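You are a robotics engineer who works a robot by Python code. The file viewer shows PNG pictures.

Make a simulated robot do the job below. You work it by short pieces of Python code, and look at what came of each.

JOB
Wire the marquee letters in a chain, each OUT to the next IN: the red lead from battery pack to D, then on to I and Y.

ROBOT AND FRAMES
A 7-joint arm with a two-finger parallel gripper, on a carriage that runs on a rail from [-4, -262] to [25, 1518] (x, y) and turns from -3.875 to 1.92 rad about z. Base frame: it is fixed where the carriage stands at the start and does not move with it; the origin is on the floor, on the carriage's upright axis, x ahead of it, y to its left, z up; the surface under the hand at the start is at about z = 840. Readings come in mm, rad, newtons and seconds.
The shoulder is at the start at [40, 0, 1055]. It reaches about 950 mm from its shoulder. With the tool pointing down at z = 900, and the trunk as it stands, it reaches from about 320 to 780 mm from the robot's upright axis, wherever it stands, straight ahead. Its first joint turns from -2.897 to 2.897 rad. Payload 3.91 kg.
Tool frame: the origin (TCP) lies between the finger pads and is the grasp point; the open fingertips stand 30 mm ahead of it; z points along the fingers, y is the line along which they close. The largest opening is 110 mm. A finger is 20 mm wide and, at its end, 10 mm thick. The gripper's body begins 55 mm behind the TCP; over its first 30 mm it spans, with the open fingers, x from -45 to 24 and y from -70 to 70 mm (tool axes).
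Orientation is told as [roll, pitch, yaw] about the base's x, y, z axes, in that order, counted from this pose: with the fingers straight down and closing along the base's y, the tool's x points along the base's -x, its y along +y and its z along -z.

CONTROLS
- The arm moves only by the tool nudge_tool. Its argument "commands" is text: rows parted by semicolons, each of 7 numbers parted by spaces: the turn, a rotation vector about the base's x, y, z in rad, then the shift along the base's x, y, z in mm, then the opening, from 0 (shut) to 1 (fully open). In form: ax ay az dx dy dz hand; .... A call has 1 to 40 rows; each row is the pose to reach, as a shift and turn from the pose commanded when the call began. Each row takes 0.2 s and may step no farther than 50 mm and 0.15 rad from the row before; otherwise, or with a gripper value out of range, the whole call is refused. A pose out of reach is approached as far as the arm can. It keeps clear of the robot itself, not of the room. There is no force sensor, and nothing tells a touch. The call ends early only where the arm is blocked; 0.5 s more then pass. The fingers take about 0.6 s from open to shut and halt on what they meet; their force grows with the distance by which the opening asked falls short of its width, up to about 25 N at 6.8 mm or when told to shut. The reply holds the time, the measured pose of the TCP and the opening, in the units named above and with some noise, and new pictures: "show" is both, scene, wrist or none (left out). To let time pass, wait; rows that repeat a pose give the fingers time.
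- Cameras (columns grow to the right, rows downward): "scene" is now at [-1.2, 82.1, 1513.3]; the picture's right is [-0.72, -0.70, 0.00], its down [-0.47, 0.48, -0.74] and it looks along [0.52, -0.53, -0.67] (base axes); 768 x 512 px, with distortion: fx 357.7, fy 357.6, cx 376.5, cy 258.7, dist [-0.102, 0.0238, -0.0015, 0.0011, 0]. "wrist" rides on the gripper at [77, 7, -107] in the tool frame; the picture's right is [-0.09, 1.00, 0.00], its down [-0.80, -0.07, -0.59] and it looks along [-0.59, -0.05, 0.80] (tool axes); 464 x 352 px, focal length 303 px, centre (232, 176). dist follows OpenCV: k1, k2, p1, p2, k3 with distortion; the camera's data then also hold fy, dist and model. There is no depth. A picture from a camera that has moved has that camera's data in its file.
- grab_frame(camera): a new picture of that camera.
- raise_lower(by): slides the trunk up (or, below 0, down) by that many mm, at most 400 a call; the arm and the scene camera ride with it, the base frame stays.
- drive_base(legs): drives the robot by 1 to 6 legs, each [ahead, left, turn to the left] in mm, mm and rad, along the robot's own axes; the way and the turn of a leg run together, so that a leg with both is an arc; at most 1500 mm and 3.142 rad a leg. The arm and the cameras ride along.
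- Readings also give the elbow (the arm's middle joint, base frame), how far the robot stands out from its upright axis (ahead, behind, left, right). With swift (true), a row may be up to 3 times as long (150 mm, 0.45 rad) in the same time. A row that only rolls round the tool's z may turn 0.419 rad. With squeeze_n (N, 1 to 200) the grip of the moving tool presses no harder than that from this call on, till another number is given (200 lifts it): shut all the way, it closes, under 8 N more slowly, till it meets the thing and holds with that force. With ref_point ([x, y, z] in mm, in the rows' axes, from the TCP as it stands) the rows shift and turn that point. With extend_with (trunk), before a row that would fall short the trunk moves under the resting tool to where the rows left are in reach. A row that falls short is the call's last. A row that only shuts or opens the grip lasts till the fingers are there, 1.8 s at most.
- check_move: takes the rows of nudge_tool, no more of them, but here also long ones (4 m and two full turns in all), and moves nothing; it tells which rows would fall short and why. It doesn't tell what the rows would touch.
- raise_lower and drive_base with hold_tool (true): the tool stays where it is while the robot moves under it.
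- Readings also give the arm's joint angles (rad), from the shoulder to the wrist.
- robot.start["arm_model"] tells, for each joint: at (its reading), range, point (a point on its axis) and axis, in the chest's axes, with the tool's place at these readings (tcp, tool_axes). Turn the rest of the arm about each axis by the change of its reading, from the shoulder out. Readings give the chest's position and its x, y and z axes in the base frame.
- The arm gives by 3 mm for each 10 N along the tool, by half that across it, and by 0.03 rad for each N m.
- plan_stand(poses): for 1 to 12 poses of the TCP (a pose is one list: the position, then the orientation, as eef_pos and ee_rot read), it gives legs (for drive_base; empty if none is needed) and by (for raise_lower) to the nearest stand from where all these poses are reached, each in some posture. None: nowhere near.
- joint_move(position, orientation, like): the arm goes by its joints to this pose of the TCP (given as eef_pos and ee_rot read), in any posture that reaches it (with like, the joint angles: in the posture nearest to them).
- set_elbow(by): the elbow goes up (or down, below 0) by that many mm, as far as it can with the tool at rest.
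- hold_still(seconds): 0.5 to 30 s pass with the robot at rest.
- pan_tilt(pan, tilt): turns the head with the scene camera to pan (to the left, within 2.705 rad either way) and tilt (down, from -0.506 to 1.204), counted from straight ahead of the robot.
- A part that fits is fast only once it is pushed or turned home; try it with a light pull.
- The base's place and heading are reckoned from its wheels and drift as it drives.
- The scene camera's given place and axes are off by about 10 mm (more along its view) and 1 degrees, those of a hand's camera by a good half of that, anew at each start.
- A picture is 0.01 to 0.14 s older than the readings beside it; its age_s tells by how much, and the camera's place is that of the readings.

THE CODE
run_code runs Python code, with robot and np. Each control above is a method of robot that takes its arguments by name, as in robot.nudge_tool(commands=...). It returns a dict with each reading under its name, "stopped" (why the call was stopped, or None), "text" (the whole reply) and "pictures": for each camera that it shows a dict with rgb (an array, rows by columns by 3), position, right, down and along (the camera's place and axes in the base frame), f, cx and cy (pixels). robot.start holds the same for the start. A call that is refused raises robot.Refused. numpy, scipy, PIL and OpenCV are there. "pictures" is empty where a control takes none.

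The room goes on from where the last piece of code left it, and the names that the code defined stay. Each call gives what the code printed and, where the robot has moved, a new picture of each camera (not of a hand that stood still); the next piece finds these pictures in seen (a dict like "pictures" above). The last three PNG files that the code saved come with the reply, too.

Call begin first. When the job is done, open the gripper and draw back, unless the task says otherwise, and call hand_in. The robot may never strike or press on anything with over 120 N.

Request:
begin()

```text
The code runs in /workdir/runs/start0.
time_s: 0.0
eef_pos: [405.9, -239.2, 1121.8]
ee_rot: [-0.001, 0.001, 0.0]
gripper_width: 109.8
joint angles: [0.34, 0.14, -0.26, 1.815, 0.038, 1.19, -0.613]
elbow: [119.4, -40.9, 1427.2]
trunk travel left (down, up): [-500.0, 90.0]
robot x, y, heading: [-0.8, 0.6, -0.003]
stands out: [461.0, 209.0, 1730.0, 474.0]
chest position: [-0.4, 0.9, 1054.8]
chest axes: [[1.0, 0.0, 0.0], [0.0, 1.0, 0.0], [0.0, 0.0, 1.0]]
head pan, tilt: [-0.798, 0.733]
at 0 s; pictures: scene, wrist
```

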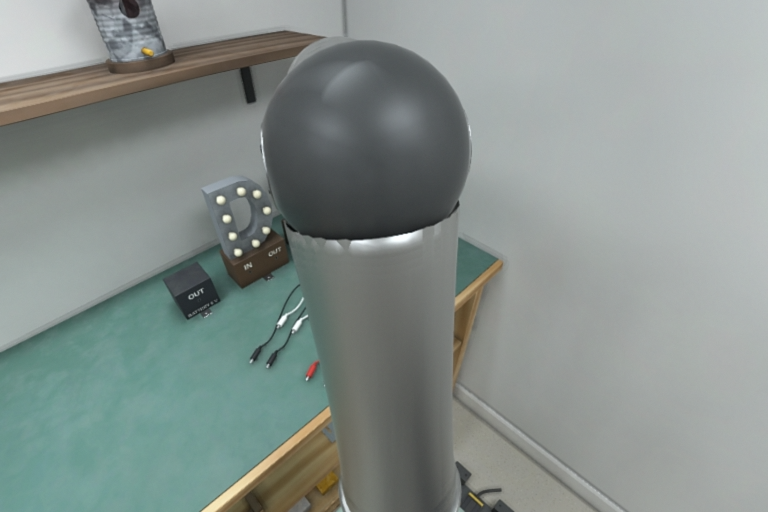

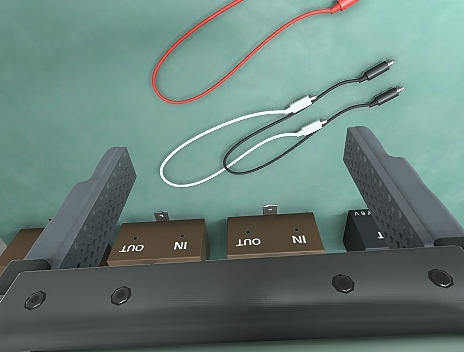

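```python
import cv2, json
from PIL import Image
s=robot.start
for k,v in s.items():
    if k=='pictures':
        for c,p in v.items():
            print(c,{kk:vv for kk,vv in p.items() if kk!='rgb'})
    elif k!='text': print(k,v)
Image.fromarray(s['pictures']['wrist']['rgb']).resize((464*3,352*3),Image.LANCZOS).save('w.png')
Image.fromarray(s['pictures']['scene']['rgb'][150:420,130:400]).resize((1080,1080),Image.LANCZOS).save('s.png')
```

```text
stopped None
time_s 0.0
eef_pos [405.9, -239.2, 1121.8]
ee_rot [-0.001, 0.001, 0.0]
gripper_width 109.8
joint angles [0.34, 0.14, -0.26, 1.815, 0.038, 1.19, -0.613]
elbow [119.4, -40.9, 1427.2]
trunk travel left (down, up) [-500.0, 90.0]
robot x, y, heading [-0.8, 0.6, -0.003]
stands out [461.0, 209.0, 1730.0, 474.0]
chest position [-0.4, 0.9, 1054.8]
chest axes [[1.0, 0.0, 0.0], [0.0, 1.0, 0.0], [0.0, 0.0, 1.0]]
head pan, tilt [-0.798, 0.733]
scene {'position': array([-1.2000e+00,  8.2100e+01,  1.5133e+03]), 'right': array([-0.7154, -0.6987,  0.    ]), 'down': array([-0.4671,  0.4783, -0.7437]), 'along': array([ 0.5196, -0.532 , -0.6686]), 'f': 357.7, 'cx': 376.5, 'cy': 258.7, 'fy': 357.6, 'dist': array([-0.102 ,  0.0238, -0.0015,  0.0011,  0.    ]), 'model': 'radial', 'age_s': 0.023}
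wrist {'position': array([ 328.8, -231.6, 1230.8]), 'right': array([8.810e-02, 9.961e-01, 3.000e-04]), 'down': array([ 0.8012, -0.0711,  0.5942]), 'along': array([ 0.5919, -0.0521, -0.8043]), 'f': 303.1, 'cx': 232.0, 'cy': 176.0, 'age_s': 0.016}
arm_model {'at': [0.34034, 0.14032, -0.26093, 1.81584, 0.0391, 1.19014, -0.61348], 'range': [[-2.86234, 2.86234], [-1.46608, 2.05949], [-2.56563, 2.56563], [0.03491, 2.56563], [-2.86234, 2.86234], [-2.00713, 2.00713], [-3.00197, 3.00197]], 'point': [[40.0, 0.0, -160.0], [40.0, 0.0, 0.0], [55.0, -5.3, 112.9], [120.9, -39.0, 371.2], [220.7, -107.4, 363.4], [406.6, -238.3, 272.5], [406.6, -238.3, 202.5]], 'axis': [[0.0, 0.0, -1.0], [0.3339, 0.9426, 0.0], [0.1319, -0.0467, 0.9902], [0.5633, 0.8254, -0.0361], [0.7593, -0.5344, -0.3714], [0.5756, 0.8177, 0.0002], [0.0002, 0.0001, -1.0]], 'slides': [False, False, False, False, False, False, False], 'tcp': [406.6, -238.3, 67.5], 'tool_axes': [[-1.0, -0.0001, -0.0002], [-0.0001, 1.0, 0.0001], [0.0002, 0.0001, -1.0]]}
at 0 s; pictures: w.png, s.png
```

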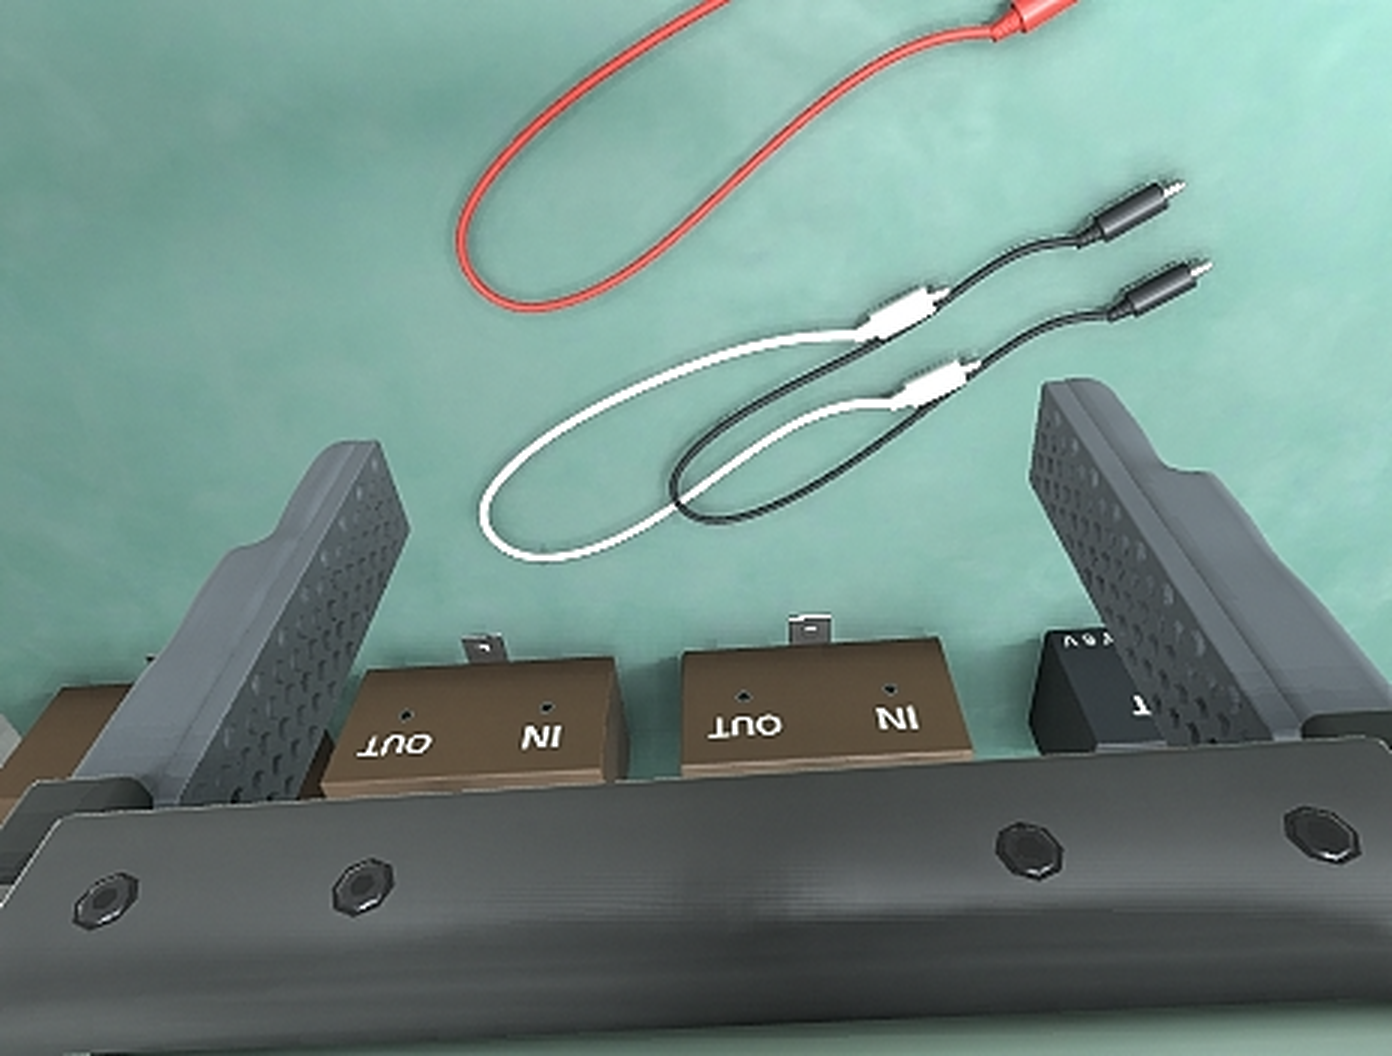

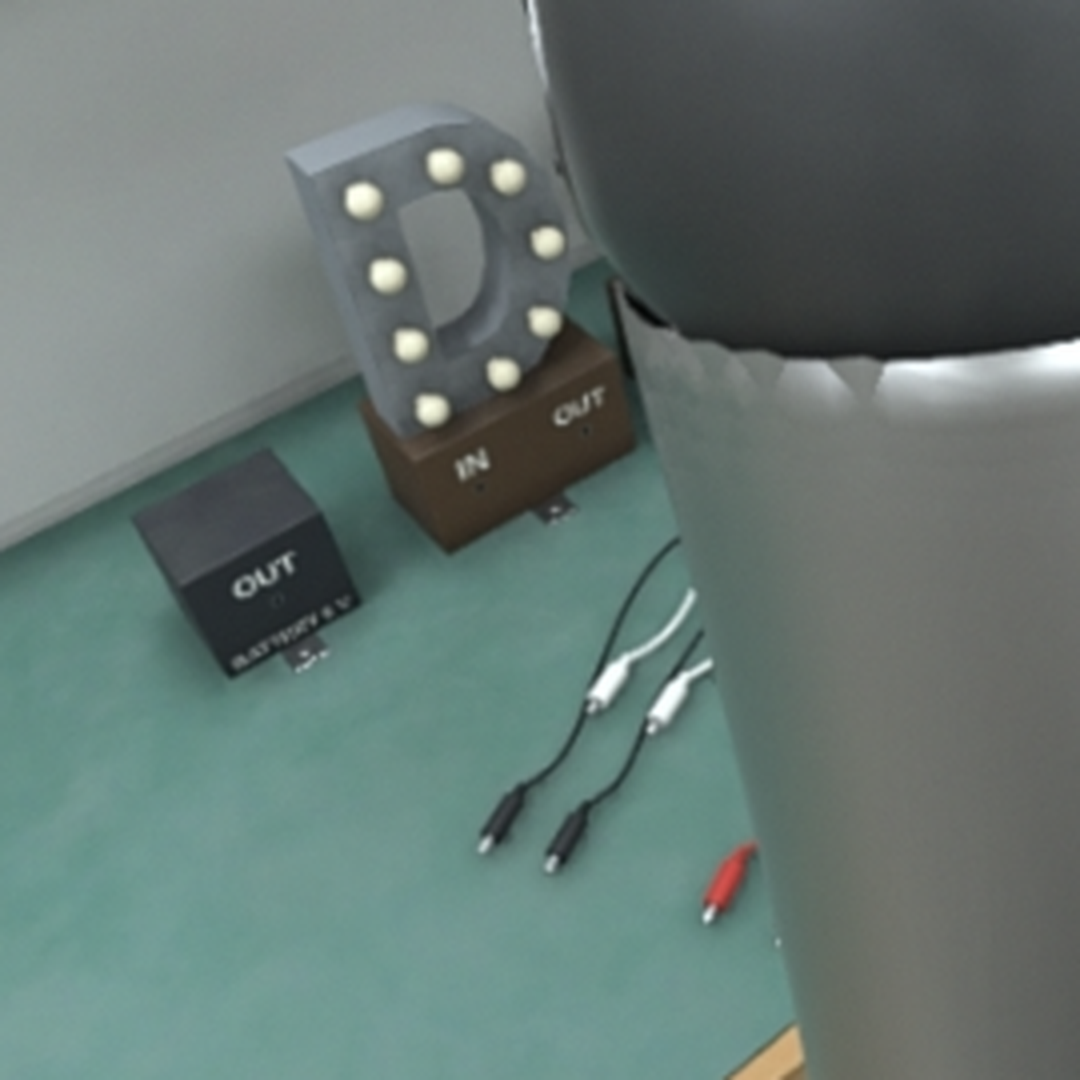

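```python
from scipy.spatial.transform import Rotation as Rot
np.set_printoptions(precision=2,suppress=True,linewidth=160)
def ray(p,u,v):
    if 'dist' in p and p['dist'] is not None:
        K=np.array([[p['f'],0,p['cx']],[0,p.get('fy',p['f']),p['cy']],[0,0,1]])
        x,y=cv2.undistortPoints(np.array([[[u,v]]],float),K,np.array(p['dist'],float))[0,0]
    else:
        x,y=(u-p['cx'])/p['f'],(v-p['cy'])/p['f']
    d=np.array(p['along'])+x*np.array(p['right'])+y*np.array(p['down'])
    return np.array(p['position'],float),d/np.linalg.norm(d)
def onz(p,u,v,z):
    o,d=ray(p,u,v); return o+d*(z-o[2])/d[2]
def onx(p,u,v,x):
    o,d=ray(p,u,v); return o+d*(x-o[0])/d[0]
def proj(p,X):
    X=np.array(X,float)-p['position']
    c=np.array([X@p['right'],X@p['down'],X@p['along']])
    if 'dist' in p and p['dist'] is not None:
        K=np.array([[p['f'],0,p['cx']],[0,p.get('fy',p['f']),p['cy']],[0,0,1]])
        return cv2.projectPoints(c[None],np.zeros(3),np.zeros(3),K,np.array(p['dist'],float))[0][0,0]
    return np.array([p['cx']+p['f']*c[0]/c[2],p['cy']+p['f']*c[1]/c[2]])
def tri(obs):
    A=np.zeros((3,3));b=np.zeros(3)
    R=[ray(*o) for o in obs]
    for o,d in R:
        M=np.eye(3)-np.outer(d,d);A+=M;b+=M@o
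    X=np.linalg.solve(A,b)
    return X,[round(float(np.linalg.norm(np.cross(X-o,d))),2) for o,d in R]
W0=s['pictures']['wrist'];S0=s['pictures']['scene']
for n,(u,v) in dict(Dbl=(938/3,638/3),Dbr=(682/3,652/3),Ibl=(613/3,657/3),Ibr=(368/3,671/3),Ybl=(60,226),Bbr=(1045/3,632/3),blk1=(1130/3,212/3),blk2=(1160/3,290/3),wh1=(900/3,315/3),wh2=(935/3,385/3),red=(345,3),redloop=(155,80)).items():
    print(n,onz(W0,u,v,840))
for n,(u,v) in dict(Dbl=(450,552),Dbr=(636,448),Bbl=(231,678),Bbr=(360,603),blk1=(503,815),blk2=(568,835),red=(728,882),edge=(760,1055)).items():
    print(n,onz(S0,130+u/4,150+v/4,840))
print(onz(S0,503,262,840),onz(S0,205,510,840),onz(S0,0,350,840),onz(S0,460,237,840))
```

```text
Dbl [ 708.89 -122.53  840.  ]
Dbr [ 706.92 -273.28  840.  ]
Ibl [ 707.38 -314.7   840.  ]
Ibr [ 705.95 -463.89  840.  ]
Ybl [ 701.69 -579.6   840.  ]
Bbr [709.58 -60.63 840.  ]
blk1 [466.27 -58.35 840.  ]
blk2 [502.74 -38.25 840.  ]
wh1 [ 504.43 -153.71  840.  ]
wh2 [ 541.71 -135.43  840.  ]
red [ 386.03 -108.6   840.  ]
redloop [ 453.12 -342.88  840.  ]
Dbl [ 692.73 -126.08  840.  ]
Dbr [ 687.91 -272.1   840.  ]
Bbl [695.75  26.31 840.  ]
Bbr [694.53 -61.33 840.  ]
blk1 [493.3  -42.55 840.  ]
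blk2 [457.02 -61.28 840.  ]
red [ 372.64 -105.58  840.  ]
edge [287.23 -56.96 840.  ]
[ 257.08 -692.56  840.  ] [291.23 187.47 840.  ] [934.31 406.57 840.  ] [ 409.52 -701.11  840.  ]
at 0 s; pictures: none, as the robot has not moved
```

```python
R0=np.diag([-1.,1.,-1.])
def RT(rpy): return Rot.from_euler('xyz',rpy).as_matrix()@R0
class ST: pass
st=ST(); st.p=np.array(s['eef_pos'],float); st.R=RT([0,0,0]); st.g=1.0; st.last=s
def rows_to(wps,step=40,astep=0.12):
    # wps: list of (pos,R,g)
    rows=[];p0,Rr,g0=st.p,st.R,st.g
    for (p,R,g) in wps:
        p=p0 if p is None else np.array(p,float); R=Rr if R is None else R; g=g0 if g is None else g
        rv=Rot.from_matrix(R@Rr.T).as_rotvec()
        n=int(max(1,np.ceil(np.linalg.norm(p-p0)/step),np.ceil(np.linalg.norm(rv)/astep)))
        for i in range(1,n+1):
            t=i/n
            rows.append((p0+(p-p0)*t,Rot.from_rotvec(rv*t).as_matrix()@Rr,g))
        p0,Rr,g0=p,R,g
    return rows
def fmt(rows):
    out=[]
    for p,R,g in rows:
        rv=Rot.from_matrix(R@st.R.T).as_rotvec();d=p-st.p
        out.append("%.5f %.5f %.5f %.3f %.3f %.3f %.4f"%(*rv,*d,g))
    return "; ".join(out)
def report(r):
    print('t',r['time_s'],'pos',r['eef_pos'],'rot',r['ee_rot'],'w',r['gripper_width'],'stopped',r['stopped'],'| cmd',st.p,'| q',r['joint angles'])
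def path(wps,step=40,astep=0.12,show=None,quiet=False,**kw):
    rows=rows_to(wps,step,astep)
    while rows:
        ch,rows=rows[:40],rows[40:]
        a=dict(commands=fmt(ch),**kw)
        if show and not rows: a['show']=show
        r=robot.nudge_tool(**a)
        st.p,st.R,st.g=ch[-1]; st.last=r
        err=np.linalg.norm(np.array(r['eef_pos'])-st.p)
        if r['stopped'] or err>8:
            print('!! STOP/ERR',err,r['text']); 
            st.p=np.array(r['eef_pos'],float); st.R=RT(r['ee_rot'])
            raise RuntimeError('stopped')
    if not quiet: report(r)
    return r
def go(p=None,rpy=None,g=None,R=None,**kw):
    if rpy is not None: R=RT(rpy)
    return path([(p,R,g)],**kw)
def check(wps):
    rows=[];p0,Rr,g0=st.p,st.R,st.g
    for p,R,g in wps:
        p0=p0 if p is None else np.array(p,float); Rr=Rr if R is None else R
        rows.append((p0,Rr,g0))
    r=robot.check_move(commands=fmt(rows)); print(r['text'])
def save(p,name,box=None,k=3):
    im=p['rgb']
    if box is not None:
        x0,y0,x1,y1=box; im=im[y0:y1,x0:x1]
    Image.fromarray(im).resize((im.shape[1]*k,im.shape[0]*k),Image.BICUBIC).save(name)
def grab(c='wrist'):
    r=robot.grab_frame(camera=c); p=r['pictures'][c]; 
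    if 'eef_pos' in r: p['eef']=np.array(r['eef_pos']); p['rot']=np.array(r['ee_rot'])
    return p
r=go([420,-330,1120],[0,-0.45,0],show='wrist')
V={}
V['a']=r['pictures']['wrist']; save(V['a'],'w.png')
print(r['text'])
```

```text
t 1.3 pos [419.0, -329.9, 1121.8] rot [0.002, -0.447, 0.006] w 109.8 stopped None | cmd [ 420. -330. 1120.] | q [0.574, 0.168, -0.309, 1.847, 0.508, 0.901, -1.148]
time_s: 1.3
eef_pos: [419.0, -329.9, 1121.8]
ee_rot: [0.002, -0.447, 0.006]
gripper_width: 109.8
joint angles: [0.574, 0.168, -0.309, 1.847, 0.508, 0.901, -1.148]
elbow: [116.3, -63.4, 1424.4]
joints allow a turn about the tool's z of: [4.189, -1.92]
trunk travel left (down, up): [-500.0, 90.0]
robot x, y, heading: [-0.8, 0.6, -0.003]
stands out: [442.0, 209.0, 1730.0, 474.0]
chest position: [-0.3, 1.0, 1054.8]
chest axes: [[1.0, 0.0, -0.0001], [0.0, 1.0, -0.0001], [0.0001, 0.0001, 1.0]]
head pan, tilt: [-0.798, 0.733]
at 1 s; pictures: scene, wrist, w.png
```

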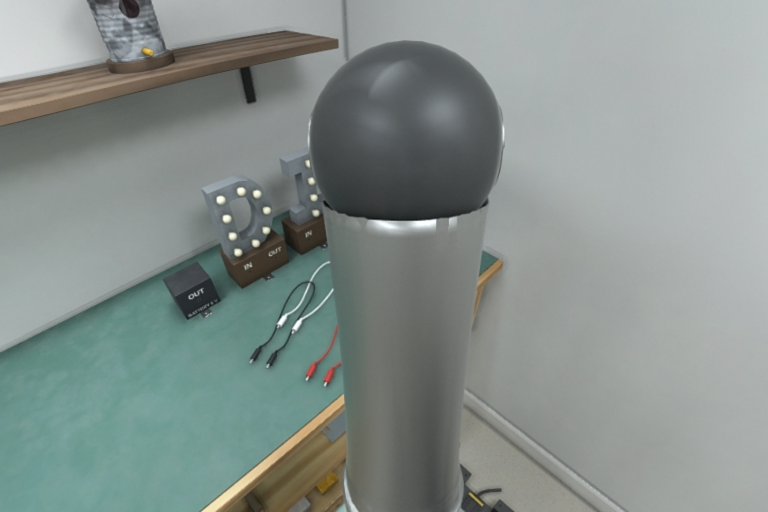

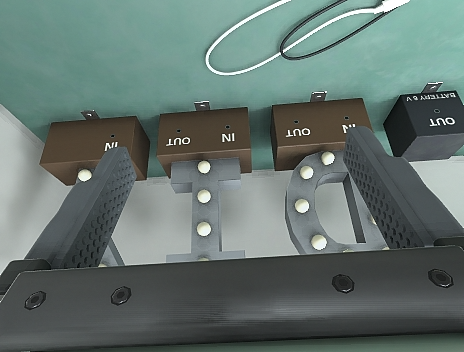

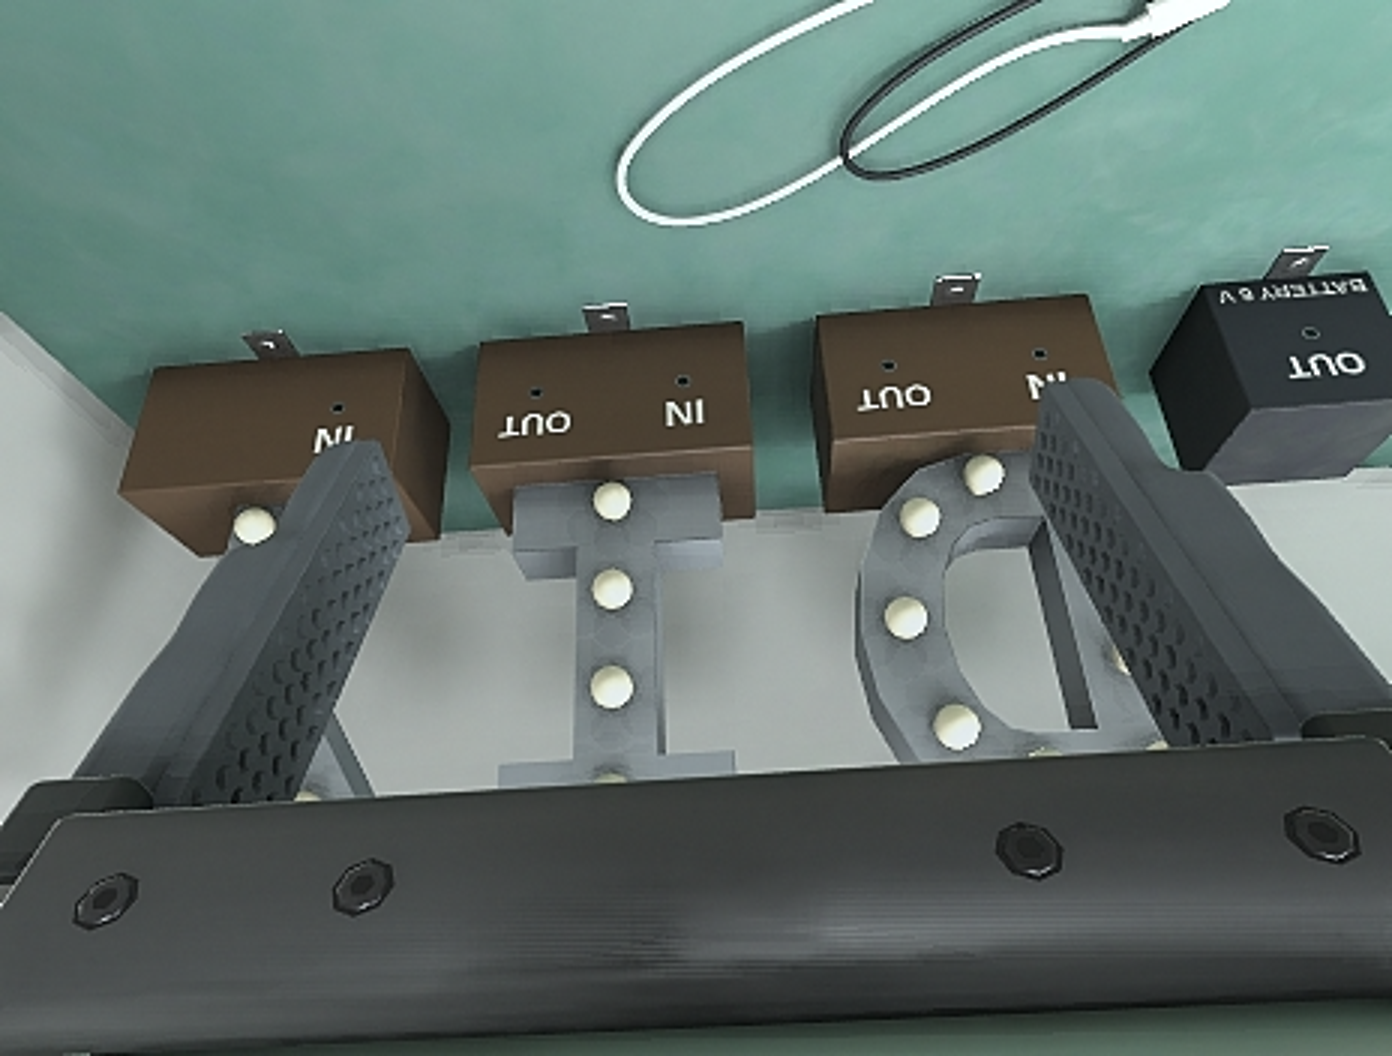

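```python
r=go([420,-20,1120],[0,0,0])
r=robot.drive_base(legs=[[0,-235,0]])
print(r['text'])
st.p=np.array(r['eef_pos'],float); st.R=RT(r['ee_rot'])
r=robot.pan_tilt(pan=0.0,tilt=0.8)
```

```text
t 3.4 pos [422.7, -17.3, 1118.7] rot [-0.005, -0.004, 0.002] w 109.8 stopped None | cmd [ 420.  -20. 1120.] | q [0.101, 0.0, 0.059, 1.986, -0.005, 1.15, -0.044]
time_s: 5.2
eef_pos: [419.5, -249.3, 1119.0]
ee_rot: [-0.002, -0.004, 0.008]
gripper_width: 109.8
joint angles: [0.103, 0.0, 0.059, 1.988, -0.002, 1.15, -0.047]
elbow: [74.9, -234.4, 1434.7]
trunk travel left (down, up): [-500.0, 90.0]
robot x, y, heading: [0.7, -231.6, 0.003]
stands out: [467.0, 209.0, 1962.0, 242.0]
chest position: [-3.8, -232.2, 1054.6]
chest axes: [[1.0, 0.0016, 0.0001], [-0.0016, 1.0, 0.0001], [-0.0001, -0.0001, 1.0]]
head pan, tilt: [-0.798, 0.733]
at 7 s; pictures: scene, wrist
```

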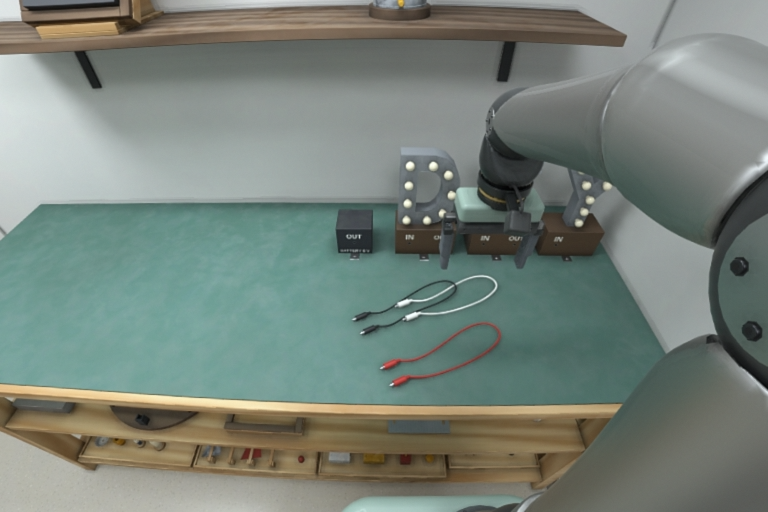

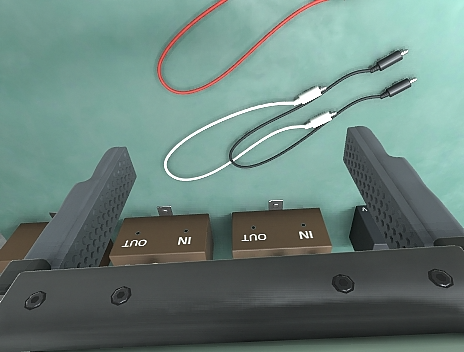

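```python
for i in range(8):
    r=robot.grab_frame(camera='wrist'); p=r['pictures']['wrist']
    print(r.get('eef_pos'),r.get('ee_rot'),r.get('joint angles'),r.get('chest position'),r.get('robot x, y, heading'),p['position'].tolist(),p['along'].tolist(),p['right'].tolist())
print(r['text'])
print(r.keys())
```

```text
None None None None None [340.7, -242.9, 1225.8] [0.5953, -0.0497, -0.8019] [0.0817, 0.9966, -0.0012]
None None None None None [340.7, -242.9, 1225.8] [0.5953, -0.0497, -0.8019] [0.0817, 0.9966, -0.0012]
None None None None None [340.7, -242.9, 1225.8] [0.5953, -0.0497, -0.8019] [0.0817, 0.9966, -0.0012]
None None None None None [340.7, -242.9, 1225.8] [0.5953, -0.0497, -0.8019] [0.0817, 0.9966, -0.0012]
None None None None None [340.7, -242.9, 1225.8] [0.5953, -0.0497, -0.8019] [0.0817, 0.9966, -0.0012]
None None None None None [340.7, -242.9, 1225.8] [0.5953, -0.0497, -0.8019] [0.0817, 0.9966, -0.0012]
None None None None None [340.7, -242.9, 1225.8] [0.5953, -0.0497, -0.8019] [0.0817, 0.9966, -0.0012]
None None None None None [340.7, -242.9, 1225.8] [0.5953, -0.0497, -0.8019] [0.0817, 0.9966, -0.0012]
taken
dict_keys(['stopped', 'text', 'taken', 'pictures'])
at 7 s; pictures: none, as the robot has not moved
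```

```python
for i in range(8):
    r=robot.hold_still(seconds=0.5); p=robot.grab_frame(camera='wrist')['pictures']['wrist']
    print(r.get('eef_pos'),r.get('ee_rot'),r.get('joint angles'),r.get('chest position'),r.get('robot x, y, heading'),p['position'].tolist(),p['along'].tolist(),p['right'].tolist())
```

```text
[418.0, -249.8, 1118.1] [-0.002, -0.003, 0.006] [0.103, 0.0, 0.059, 1.988, -0.002, 1.15, -0.047] [-2.0, -232.8, 1055.5] [-2.6, -232.2, 0.001] [340.7, -242.9, 1225.8] [0.5953, -0.0497, -0.8019] [0.0817, 0.9966, -0.0012]
[418.0, -249.8, 1118.1] [-0.002, -0.003, 0.006] [0.103, 0.0, 0.059, 1.988, -0.002, 1.15, -0.047] [-2.0, -232.8, 1055.5] [-2.6, -232.2, 0.001] [340.7, -242.9, 1225.8] [0.5953, -0.0497, -0.8019] [0.0817, 0.9966, -0.0012]
[418.0, -249.8, 1118.2] [-0.002, -0.003, 0.006] [0.103, 0.0, 0.059, 1.988, -0.002, 1.15, -0.047] [-2.0, -232.8, 1055.5] [-2.6, -232.2, 0.001] [340.7, -242.9, 1225.8] [0.5953, -0.0497, -0.8019] [0.0817, 0.9966, -0.0012]
[418.0, -249.8, 1118.1] [-0.002, -0.003, 0.006] [0.103, 0.0, 0.059, 1.988, -0.002, 1.15, -0.047] [-2.0, -232.8, 1055.5] [-2.6, -232.2, 0.001] [340.7, -242.9, 1225.8] [0.5953, -0.0497, -0.8019] [0.0817, 0.9966, -0.0012]
[418.0, -249.8, 1118.1] [-0.002, -0.003, 0.006] [0.103, 0.0, 0.059, 1.988, -0.002, 1.15, -0.047] [-2.0, -232.8, 1055.5] [-2.6, -232.2, 0.001] [340.7, -242.9, 1225.8] [0.5953, -0.0497, -0.8019] [0.0817, 0.9966, -0.0012]
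[418.0, -249.8, 1118.1] [-0.002, -0.003, 0.006] [0.103, 0.0, 0.059, 1.988, -0.002, 1.15, -0.047] [-2.0, -232.8, 1055.5] [-2.6, -232.2, 0.001] [340.7, -242.9, 1225.8] [0.5953, -0.0497, -0.8019] [0.0817, 0.9966, -0.0012]
[418.0, -249.8, 1118.1] [-0.002, -0.003, 0.006] [0.103, 0.0, 0.059, 1.988, -0.002, 1.15, -0.047] [-2.0, -232.8, 1055.5] [-2.6, -232.2, 0.001] [340.7, -242.9, 1225.8] [0.5953, -0.0498, -0.8019] [0.0817, 0.9966, -0.0012]
[418.0, -249.8, 1118.1] [-0.002, -0.003, 0.006] [0.103, 0.0, 0.059, 1.988, -0.002, 1.15, -0.047] [-2.0, -232.8, 1055.5] [-2.6, -232.2, 0.001] [340.7, -242.9, 1225.8] [0.5953, -0.0498, -0.8019] [0.0817, 0.9966, -0.0012]
at 11 s; pictures: scene, wrist
```

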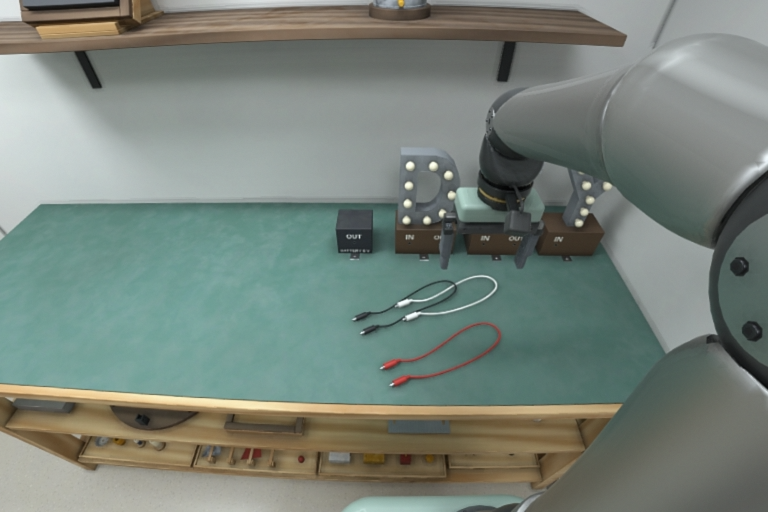

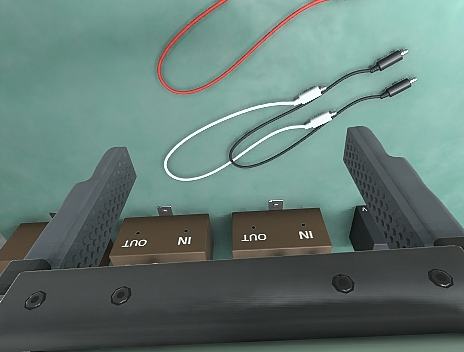

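```python
AM=robot.start['arm_model']
def fk(q):
    T=np.eye(4)
    for i in range(7):
        ax=np.array(AM['axis'][i]);ax=ax/np.linalg.norm(ax);pt=np.array(AM['point'][i])
        Ri=Rot.from_rotvec(ax*(q[i]-AM['at'][i])).as_matrix()
        Ti=np.eye(4);Ti[:3,:3]=Ri;Ti[:3,3]=pt-Ri@pt
        T=T@Ti
    return T[:3,:3]@np.array(AM['tcp'])+T[:3,3], T[:3,:3]@np.array(AM['tool_axes']).T
def rpy(R): return Rot.from_matrix(R@R0).as_euler('xyz')
LOG=[]
def snap(name=None,wait=0.5):
    r=robot.hold_still(seconds=wait) if wait else st.last
    p=robot.grab_frame(camera='wrist')['pictures']['wrist']
    p=dict(p); p['cmdp']=st.p.copy();p['cmdR']=st.R.copy();p['eef']=np.array(r['eef_pos']);p['rot']=np.array(r['ee_rot']);p['q']=np.array(r['joint angles']);p['chest']=np.array(r['chest position']);p['w']=r['gripper_width'];p['name']=name
    LOG.append(p)
    if name: V[name]=p
    return p
st.p=np.array([419.,-250.5,1119.5]); st.R=RT([0,0,0.003])
snap('c0')
go([560,-290,1000],[0,-0.52,0]); snap('c1')
go([610,-200,930],[0,-0.52,0]); p=snap('c2')
save(p,'w.png')
for n in ['c0','c1','c2']:
    p=V[n];f=fk(p['q']);print(n,p['cmdp'],p['eef'],f[0],p['chest'],p['position'],rpy(f[1])*1000,p['rot']*1000)
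```

```text
t 13.4 pos [561.7, -287.8, 999.5] rot [-0.002, -0.523, 0.005] w 109.8 stopped None | cmd [ 560. -290. 1000.] | q [0.213, 0.297, 0.093, 2.068, 0.155, 0.26, -0.276]
t 15.2 pos [607.1, -196.9, 929.3] rot [-0.002, -0.523, 0.005] w 109.8 stopped None | cmd [ 610. -200.  930.] | q [-0.168, 0.515, -0.112, 1.969, 0.094, 0.14, -0.009]
c0 [ 419.  -250.5 1119.5] [ 418.  -249.8 1118.1] [422.54 -17.27  63.62] [  -2.  -232.8 1055.5] [ 340.7 -242.9 1225.8] [-1.99 -3.36  3.78] [-2. -3.  6.]
c1 [ 560. -290. 1000.] [ 561.7 -288.1  999.6] [565.45 -55.87 -55.03] [  -2.  -232.8 1055.5] [ 440.8 -282.6 1053.2] [  -1.65 -524.81    5.81] [  -2. -523.    5.]
c2 [ 610. -200.  930.] [ 607.  -196.8  929.3] [ 610.57   34.74 -125.59] [  -2.  -232.8 1055.5] [ 486.4 -190.1  983.7] [  -1.21 -522.9     3.14] [  -2. -523.    5.]
at 16 s; pictures: scene, wrist, w.png
```

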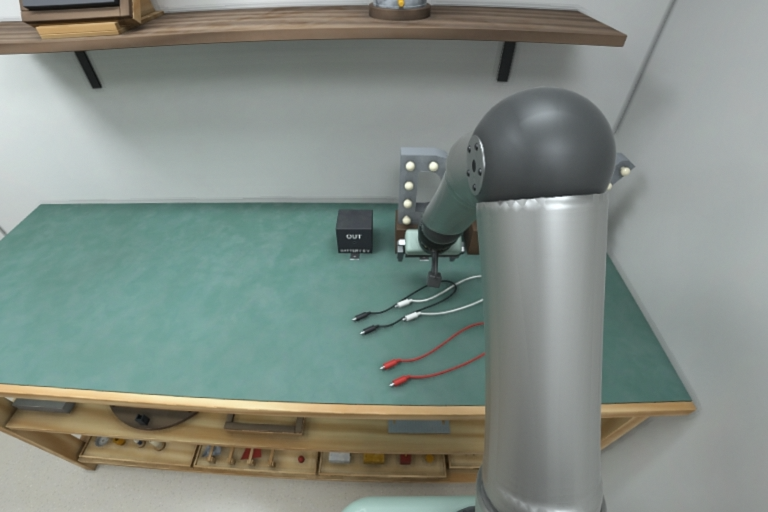

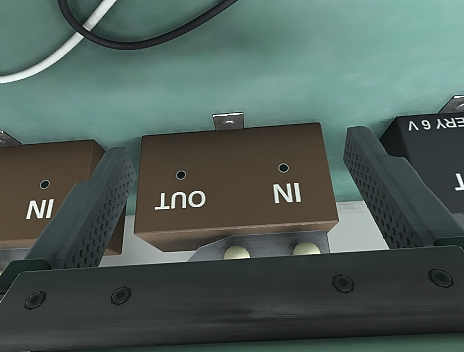

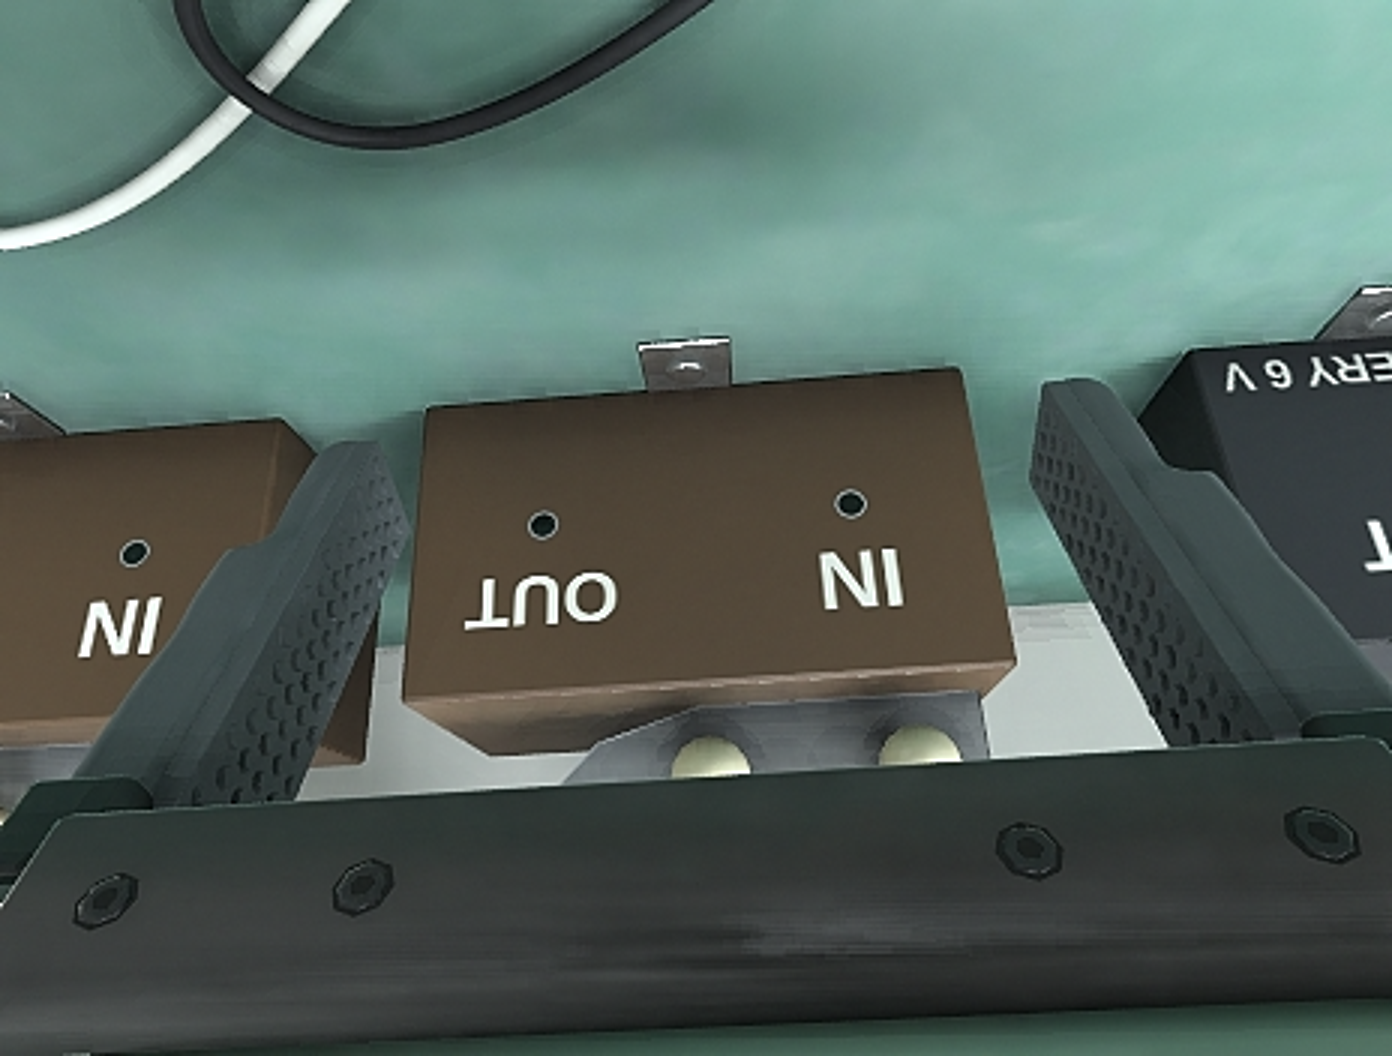

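```python
go([540,-230,1020],[0,-0.52,0])
r=robot.raise_lower(by=-170,hold_tool=True); print(r['text'])
r=robot.pan_tilt(pan=0.0,tilt=0.68)
print(r['text'])
```

```text
t 16.7 pos [540.3, -225.7, 1017.5] rot [-0.002, -0.524, 0.004] w 109.8 stopped None | cmd [ 540. -230. 1020.] | q [-0.115, 0.206, -0.112, 2.136, 0.068, 0.276, -0.052]
time_s: 19.6
eef_pos: [538.0, -226.8, 1018.9]
ee_rot: [-0.002, -0.524, 0.006]
gripper_width: 109.8
joint angles: [-0.204, 0.016, -0.195, 1.852, -0.002, 0.749, 0.007]
elbow: [80.4, -231.3, 1265.7]
trunk travel left (down, up): [-330.0, 260.0]
robot x, y, heading: [-2.6, -232.2, 0.001]
stands out: [565.0, 209.0, 1962.0, 242.0]
chest position: [-2.8, -231.8, 886.8]
chest axes: [[1.0, 0.0016, 0.0], [-0.0016, 1.0, 0.0], [0.0, 0.0, 1.0]]
head pan, tilt: [-0.002, 0.798]
time_s: 20.7
eef_pos: [537.5, -228.3, 1018.8]
ee_rot: [-0.002, -0.524, 0.006]
gripper_width: 109.8
joint angles: [-0.204, 0.016, -0.195, 1.854, -0.002, 0.749, 0.007]
elbow: [80.4, -231.3, 1265.7]
trunk travel left (down, up): [-330.0, 260.0]
robot x, y, heading: [-2.6, -232.2, 0.001]
stands out: [565.0, 209.0, 1962.0, 242.0]
chest position: [-2.8, -231.8, 886.8]
chest axes: [[1.0, 0.0016, 0.0], [-0.0016, 1.0, 0.0], [0.0, 0.0, 1.0]]
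head pan, tilt: [-0.002, 0.681]
at 21 s; pictures: scene, wrist
```

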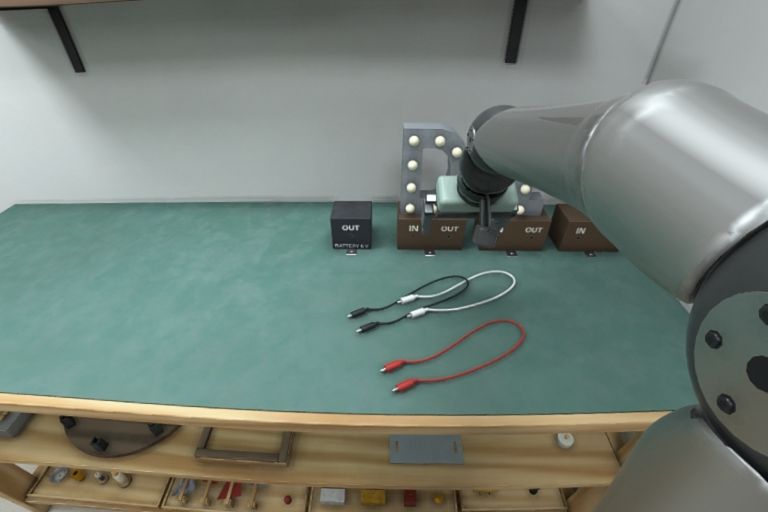

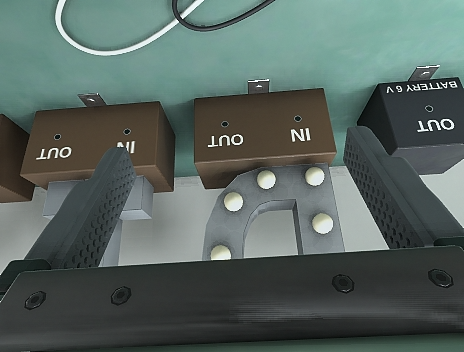

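```python
r=robot.hold_still(seconds=0.5)
st.p=np.array(r['eef_pos'],float); st.R=RT(r['ee_rot'])
poses=[([600,-200,935],[0,-0.52,0]),([630,-170,905],[0,-0.52,0]),([630,-100,905],[0,-0.52,0]),([630,-30,905],[0,-0.52,0]),([600,-20,960],[0,-0.35,0]),
([590,-60,930],[0,-0.6,-0.4]),([590,-130,930],[0,-0.6,0.4]),([630,-240,905],[0,-0.52,0]),([630,-320,905],[0,-0.52,0]),([630,-400,905],[0,-0.52,0]),([630,-470,905],[0,-0.52,0]),([630,-520,905],[0,-0.52,0]),
([590,-440,960],[0,-0.35,-0.35]),([590,-380,940],[0.25,-0.6,0.3]),([560,-300,990],[-0.25,-0.4,0.0]),([600,-200,935],[0,-0.52,0])]
for i,(P,A) in enumerate(poses):
    go(P,A,quiet=True); p=snap('k%d'%i); f=fk(p['q'])
    print(i,p['cmdp'],p['eef']-p['cmdp'],f[0]+p['chest']-p['cmdp'],p['chest'],(p['rot']-A)*1000,(rpy(f[1])-A)*1000)
def sheet(ps,name,cols=4,k=1):
    ims=[cv2.resize(p['rgb'] if isinstance(p,dict) else p,None,fx=k,fy=k,interpolation=cv2.INTER_CUBIC) for p in ps]
    while len(ims)%cols: ims.append(ims[0]*0)
    Image.fromarray(np.vstack([np.hstack(ims[i:i+cols]) for i in range(0,len(ims),cols)])).save(name)
sheet([V['k%d'%i] for i in range(16)],'sheet.png')
```

```text
0 [ 600. -200.  935.] [ 1.8  0.7 -1.1] [ 2.44  2.12 -2.65] [  -2.8 -231.8  886.8] [-2.  1. -3.] [-3.26  2.87 -1.07]
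1 [ 630. -170.  905.] [-1.   1.6 -2. ] [-1.23  0.46 -0.92] [  -4.  -232.5  885.2] [-2.  1. -3.] [-1.33  0.58 -3.82]
2 [ 630. -100.  905.] [ 1.   1.8 -1.7] [0.31 1.23 0.14] [  -4.  -232.5  885.2] [-2.  1. -3.] [-0.66  0.91 -4.86]
3 [630. -30. 905.] [ 0.8  0.7 -0.4] [0.58 0.27 0.  ] [  -4.  -232.5  885.2] [-2.  1. -3.] [-2.25  1.64 -5.91]
4 [600. -20. 960.] [ 2.3  0.9 -0.9] [ 0.83 -0.07 -0.02] [  -4.  -232.5  885.2] [-4.  0. -1.] [-3.69 -1.07 -2.65]
5 [590. -60. 930.] [-2.7  3.3 -1.3] [-1.58  2.89 -0.61] [  -4.  -232.5  885.2] [-3.  6. -1.] [-2.73  4.57 -1.1 ]
6 [ 590. -130.  930.] [0.8 0.7 0. ] [0.54 0.39 0.1 ] [  -4.  -232.5  885.2] [ 1.  2. -6.] [-0.37 -0.35 -3.36]
7 [ 630. -240.  905.] [1.2 1.3 1.2] [1.21 1.09 1.23] [  -4.  -232.5  885.2] [-3. -1.  4.] [-2.66  0.22  2.41]
8 [ 630. -320.  905.] [2.  0.4 1.2] [ 1.37 -0.83  0.89] [  -4.  -232.5  885.2] [-2.  0. -5.] [-3.59  1.05 -6.4 ]
9 [ 630. -400.  905.] [-1.4  0.6 -0.1] [-1.69  0.13  0.68] [  -4.  -232.5  885.2] [-1.  0. -5.] [-3.63  0.24 -3.54]
10 [ 630. -470.  905.] [-0.6  1.3  2.2] [-1.32  0.72  3.06] [  -4.  -232.5  885.2] [-2. -1. -7.] [-1.41  1.08 -6.89]
11 [ 630. -520.  905.] [-0.4  1.8  1.5] [-2.85 -0.05  1.06] [  -4.  -232.5  885.2] [-3.  1. -5.] [-0.64  2.79 -9.3 ]
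12 [ 590. -440.  960.] [-2.2  1.6 -1.2] [-1.9   1.39 -1.4 ] [  -4.  -232.5  885.2] [-3. -4. -2.] [-3.3  -1.63 -2.07]
13 [ 590. -380.  940.] [ 2.1  2.8 -2.5] [ 0.01  1.5  -2.  ] [  -4.  -232.5  885.2] [-3. -2.  1.] [-2.54  0.34 -0.67]
14 [ 560. -300.  990.] [0.9 2.1 0.5] [-0.17  0.89  1.16] [  -4.  -232.5  885.2] [-4.  2. -3.] [-4.38  3.05 -6.16]
15 [ 600. -200.  935.] [3.3 2.4 1.1] [2.22 1.31 0.57] [  -4.  -232.5  885.2] [-8. -1.  2.] [-6.   -0.04 -0.03]
at 48 s; pictures: scene, wrist, sheet.png
```

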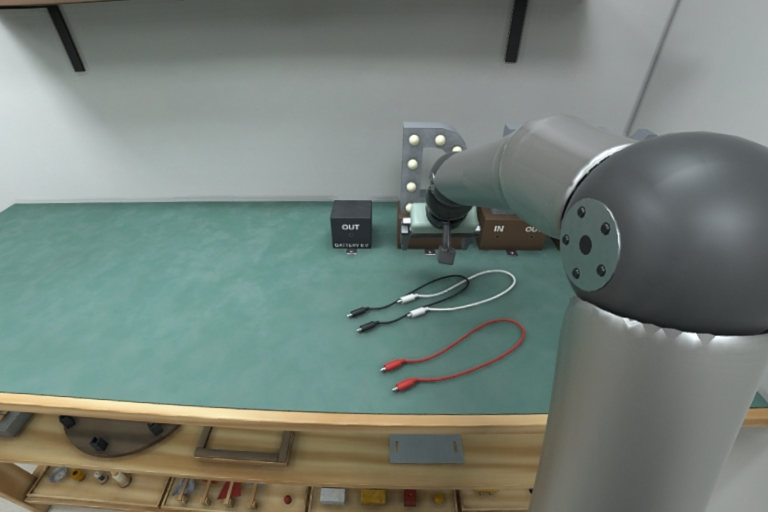

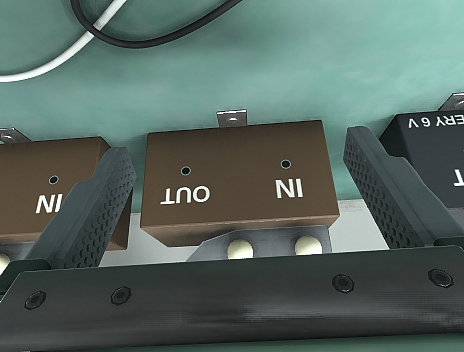

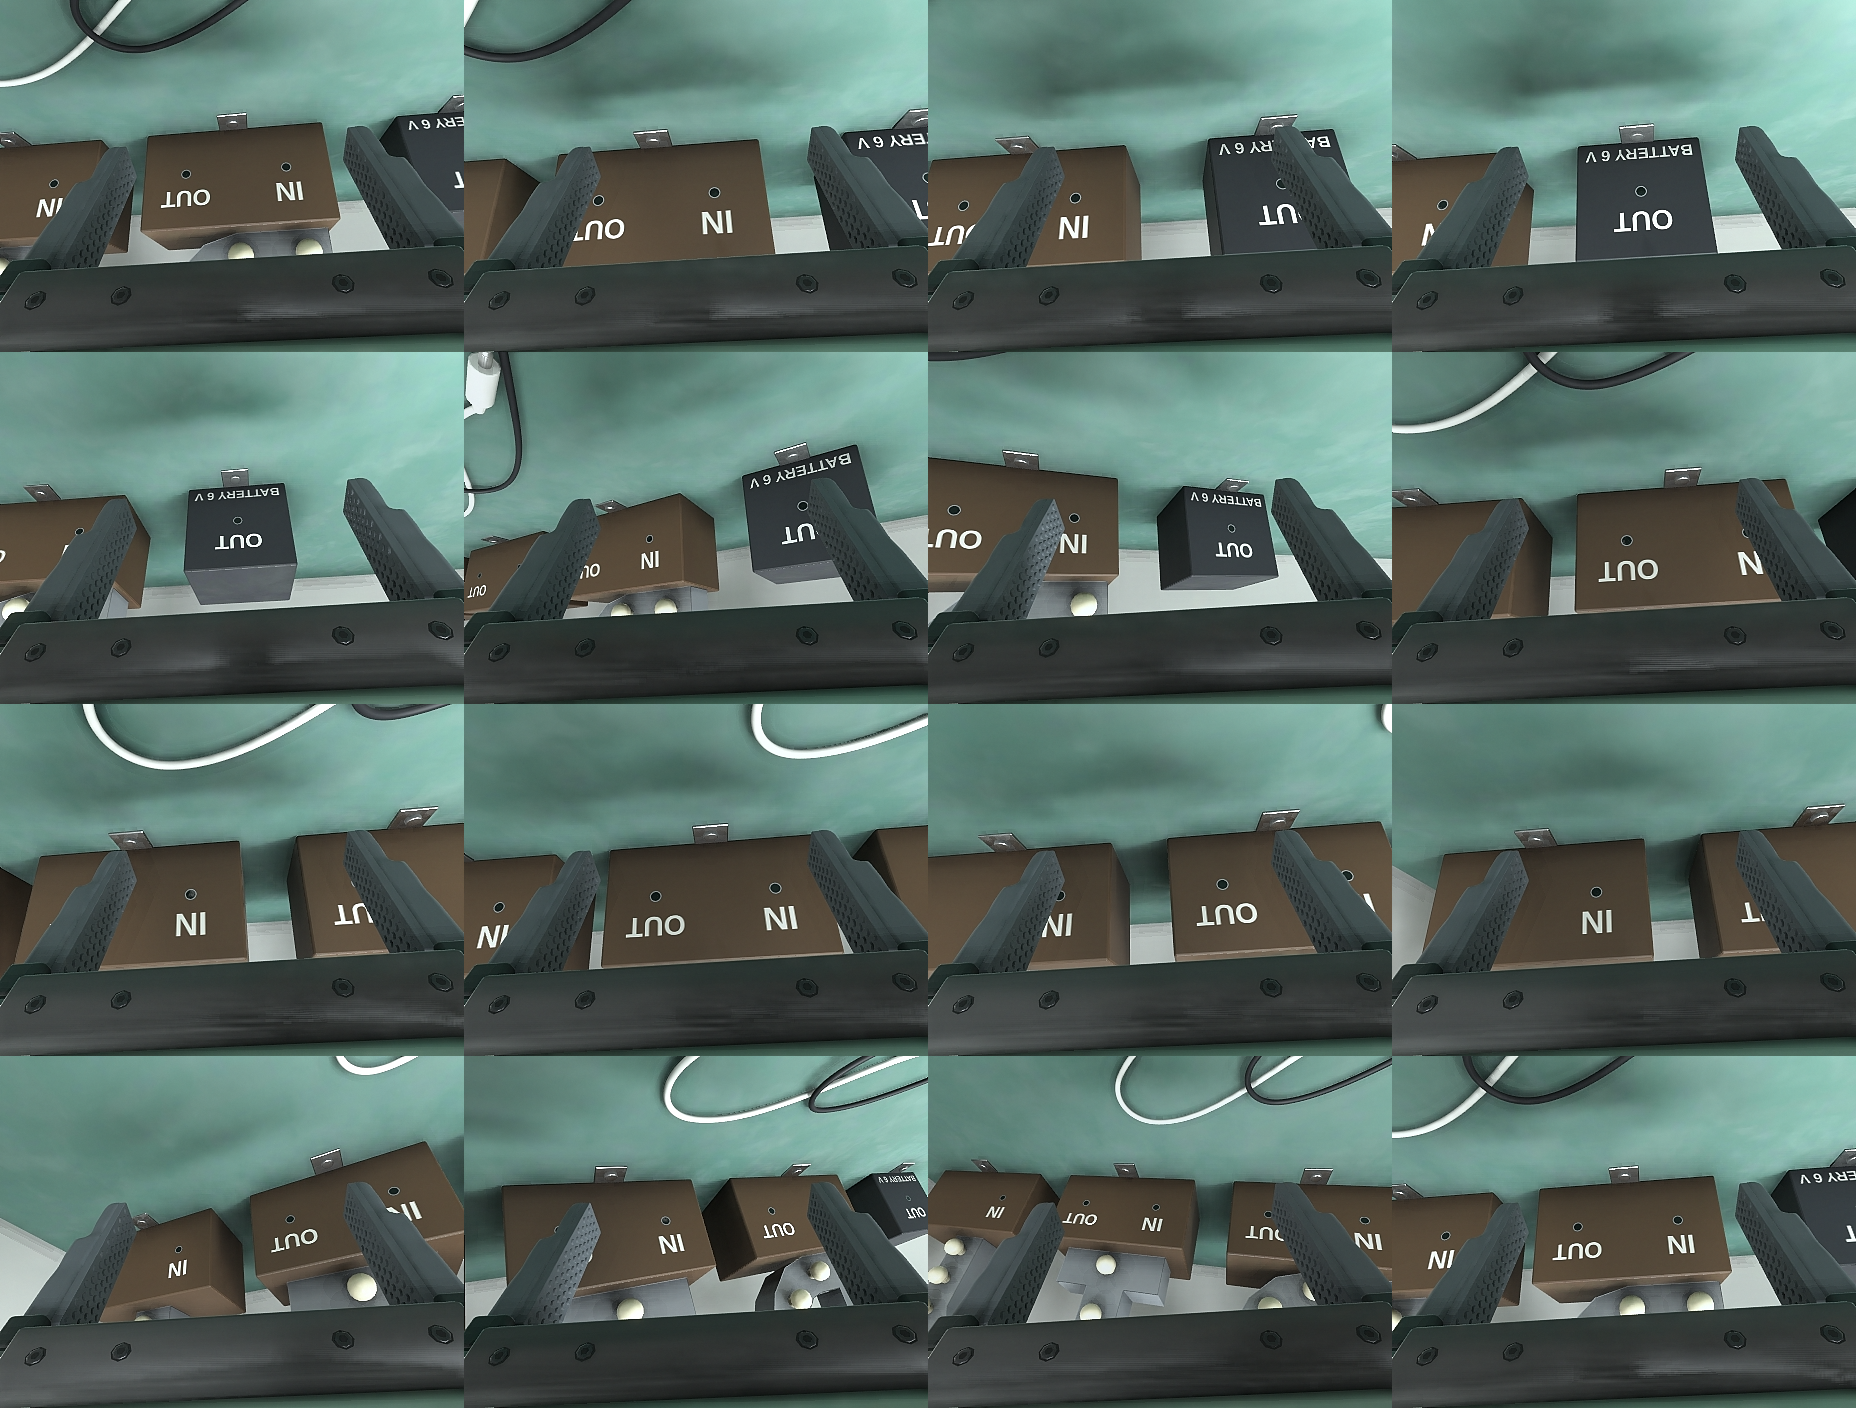

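```python
from scipy.optimize import least_squares, minimize
from scipy.ndimage import map_coordinates, gaussian_filter
SK={}
SK['Di']=tri([(V['k0'],286,167),(V['k1'],714-464,192),(V['k2'],1075-928,198)])[0]
SK['Do']=tri([(V['k0'],186,174),(V['k7'],1627-1392,540-352),(V['k2'],963-928,206)])[0]
SK['B']=tri([(V['k3'],1641-1392,191),(V['k4'],238,521-352),(V['k6'],1231-928,528-352)])[0]
SK['Ii']=tri([(V['k0'],54,184),(V['k8'],191,894-704),(V['k9'],775-464,888-704)])[0]
SK['Io']=tri([(V['k9'],656-464,896-704),(V['k10'],1222-928,884-704),(V['k12'],290,1219-1056)])[0]
SK['Yi']=tri([(V['k9'],499-464,907-704),(V['k11'],1596-1392,892-704),(V['k12'],179,1250-1056)])[0]
for k in SK: print(k,SK[k])
def projN(p,X):
    X=np.asarray(X,float)-p['position']
    z=X@p['along']
    return np.stack([p['cx']+p['f']*(X@p['right'])/z,p['cy']+p['f']*(X@p['down'])/z],-1)
def rect(p,C,half=12,res=0.1,e1=(0,-1,0),e2=(0,0,-1),half2=None):
    half2=half2 or half
    a=np.arange(-half,half+1e-6,res);b=np.arange(-half2,half2+1e-6,res)
    A,B=np.meshgrid(a,b)
    uv=projN(p,np.array(C)+A[...,None]*np.array(e1)+B[...,None]*np.array(e2))
    return cv2.remap(p['rgb'],uv[...,0].astype(np.float32),uv[...,1].astype(np.float32),cv2.INTER_CUBIC)
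ims=[]
for n,k in [('k0','Di'),('k1','Di'),('k2','Di'),('k3','B'),('k7','Do'),('k8','Ii'),('k9','Io'),('k11','Yi')]:
    ims.append(rect(V[n],SK[k],8,0.05))
sheet(ims,'sheet.png')
```

```text
Di [ 701.77 -162.07  885.1 ]
Do [ 701.02 -242.04  885.21]
B [702.3  -21.33 886.24]
Ii [ 699.63 -352.78  885.55]
Io [ 695.71 -432.5   886.53]
Yi [ 697.09 -542.73  885.83]
at 48 s; pictures: sheet.png
```

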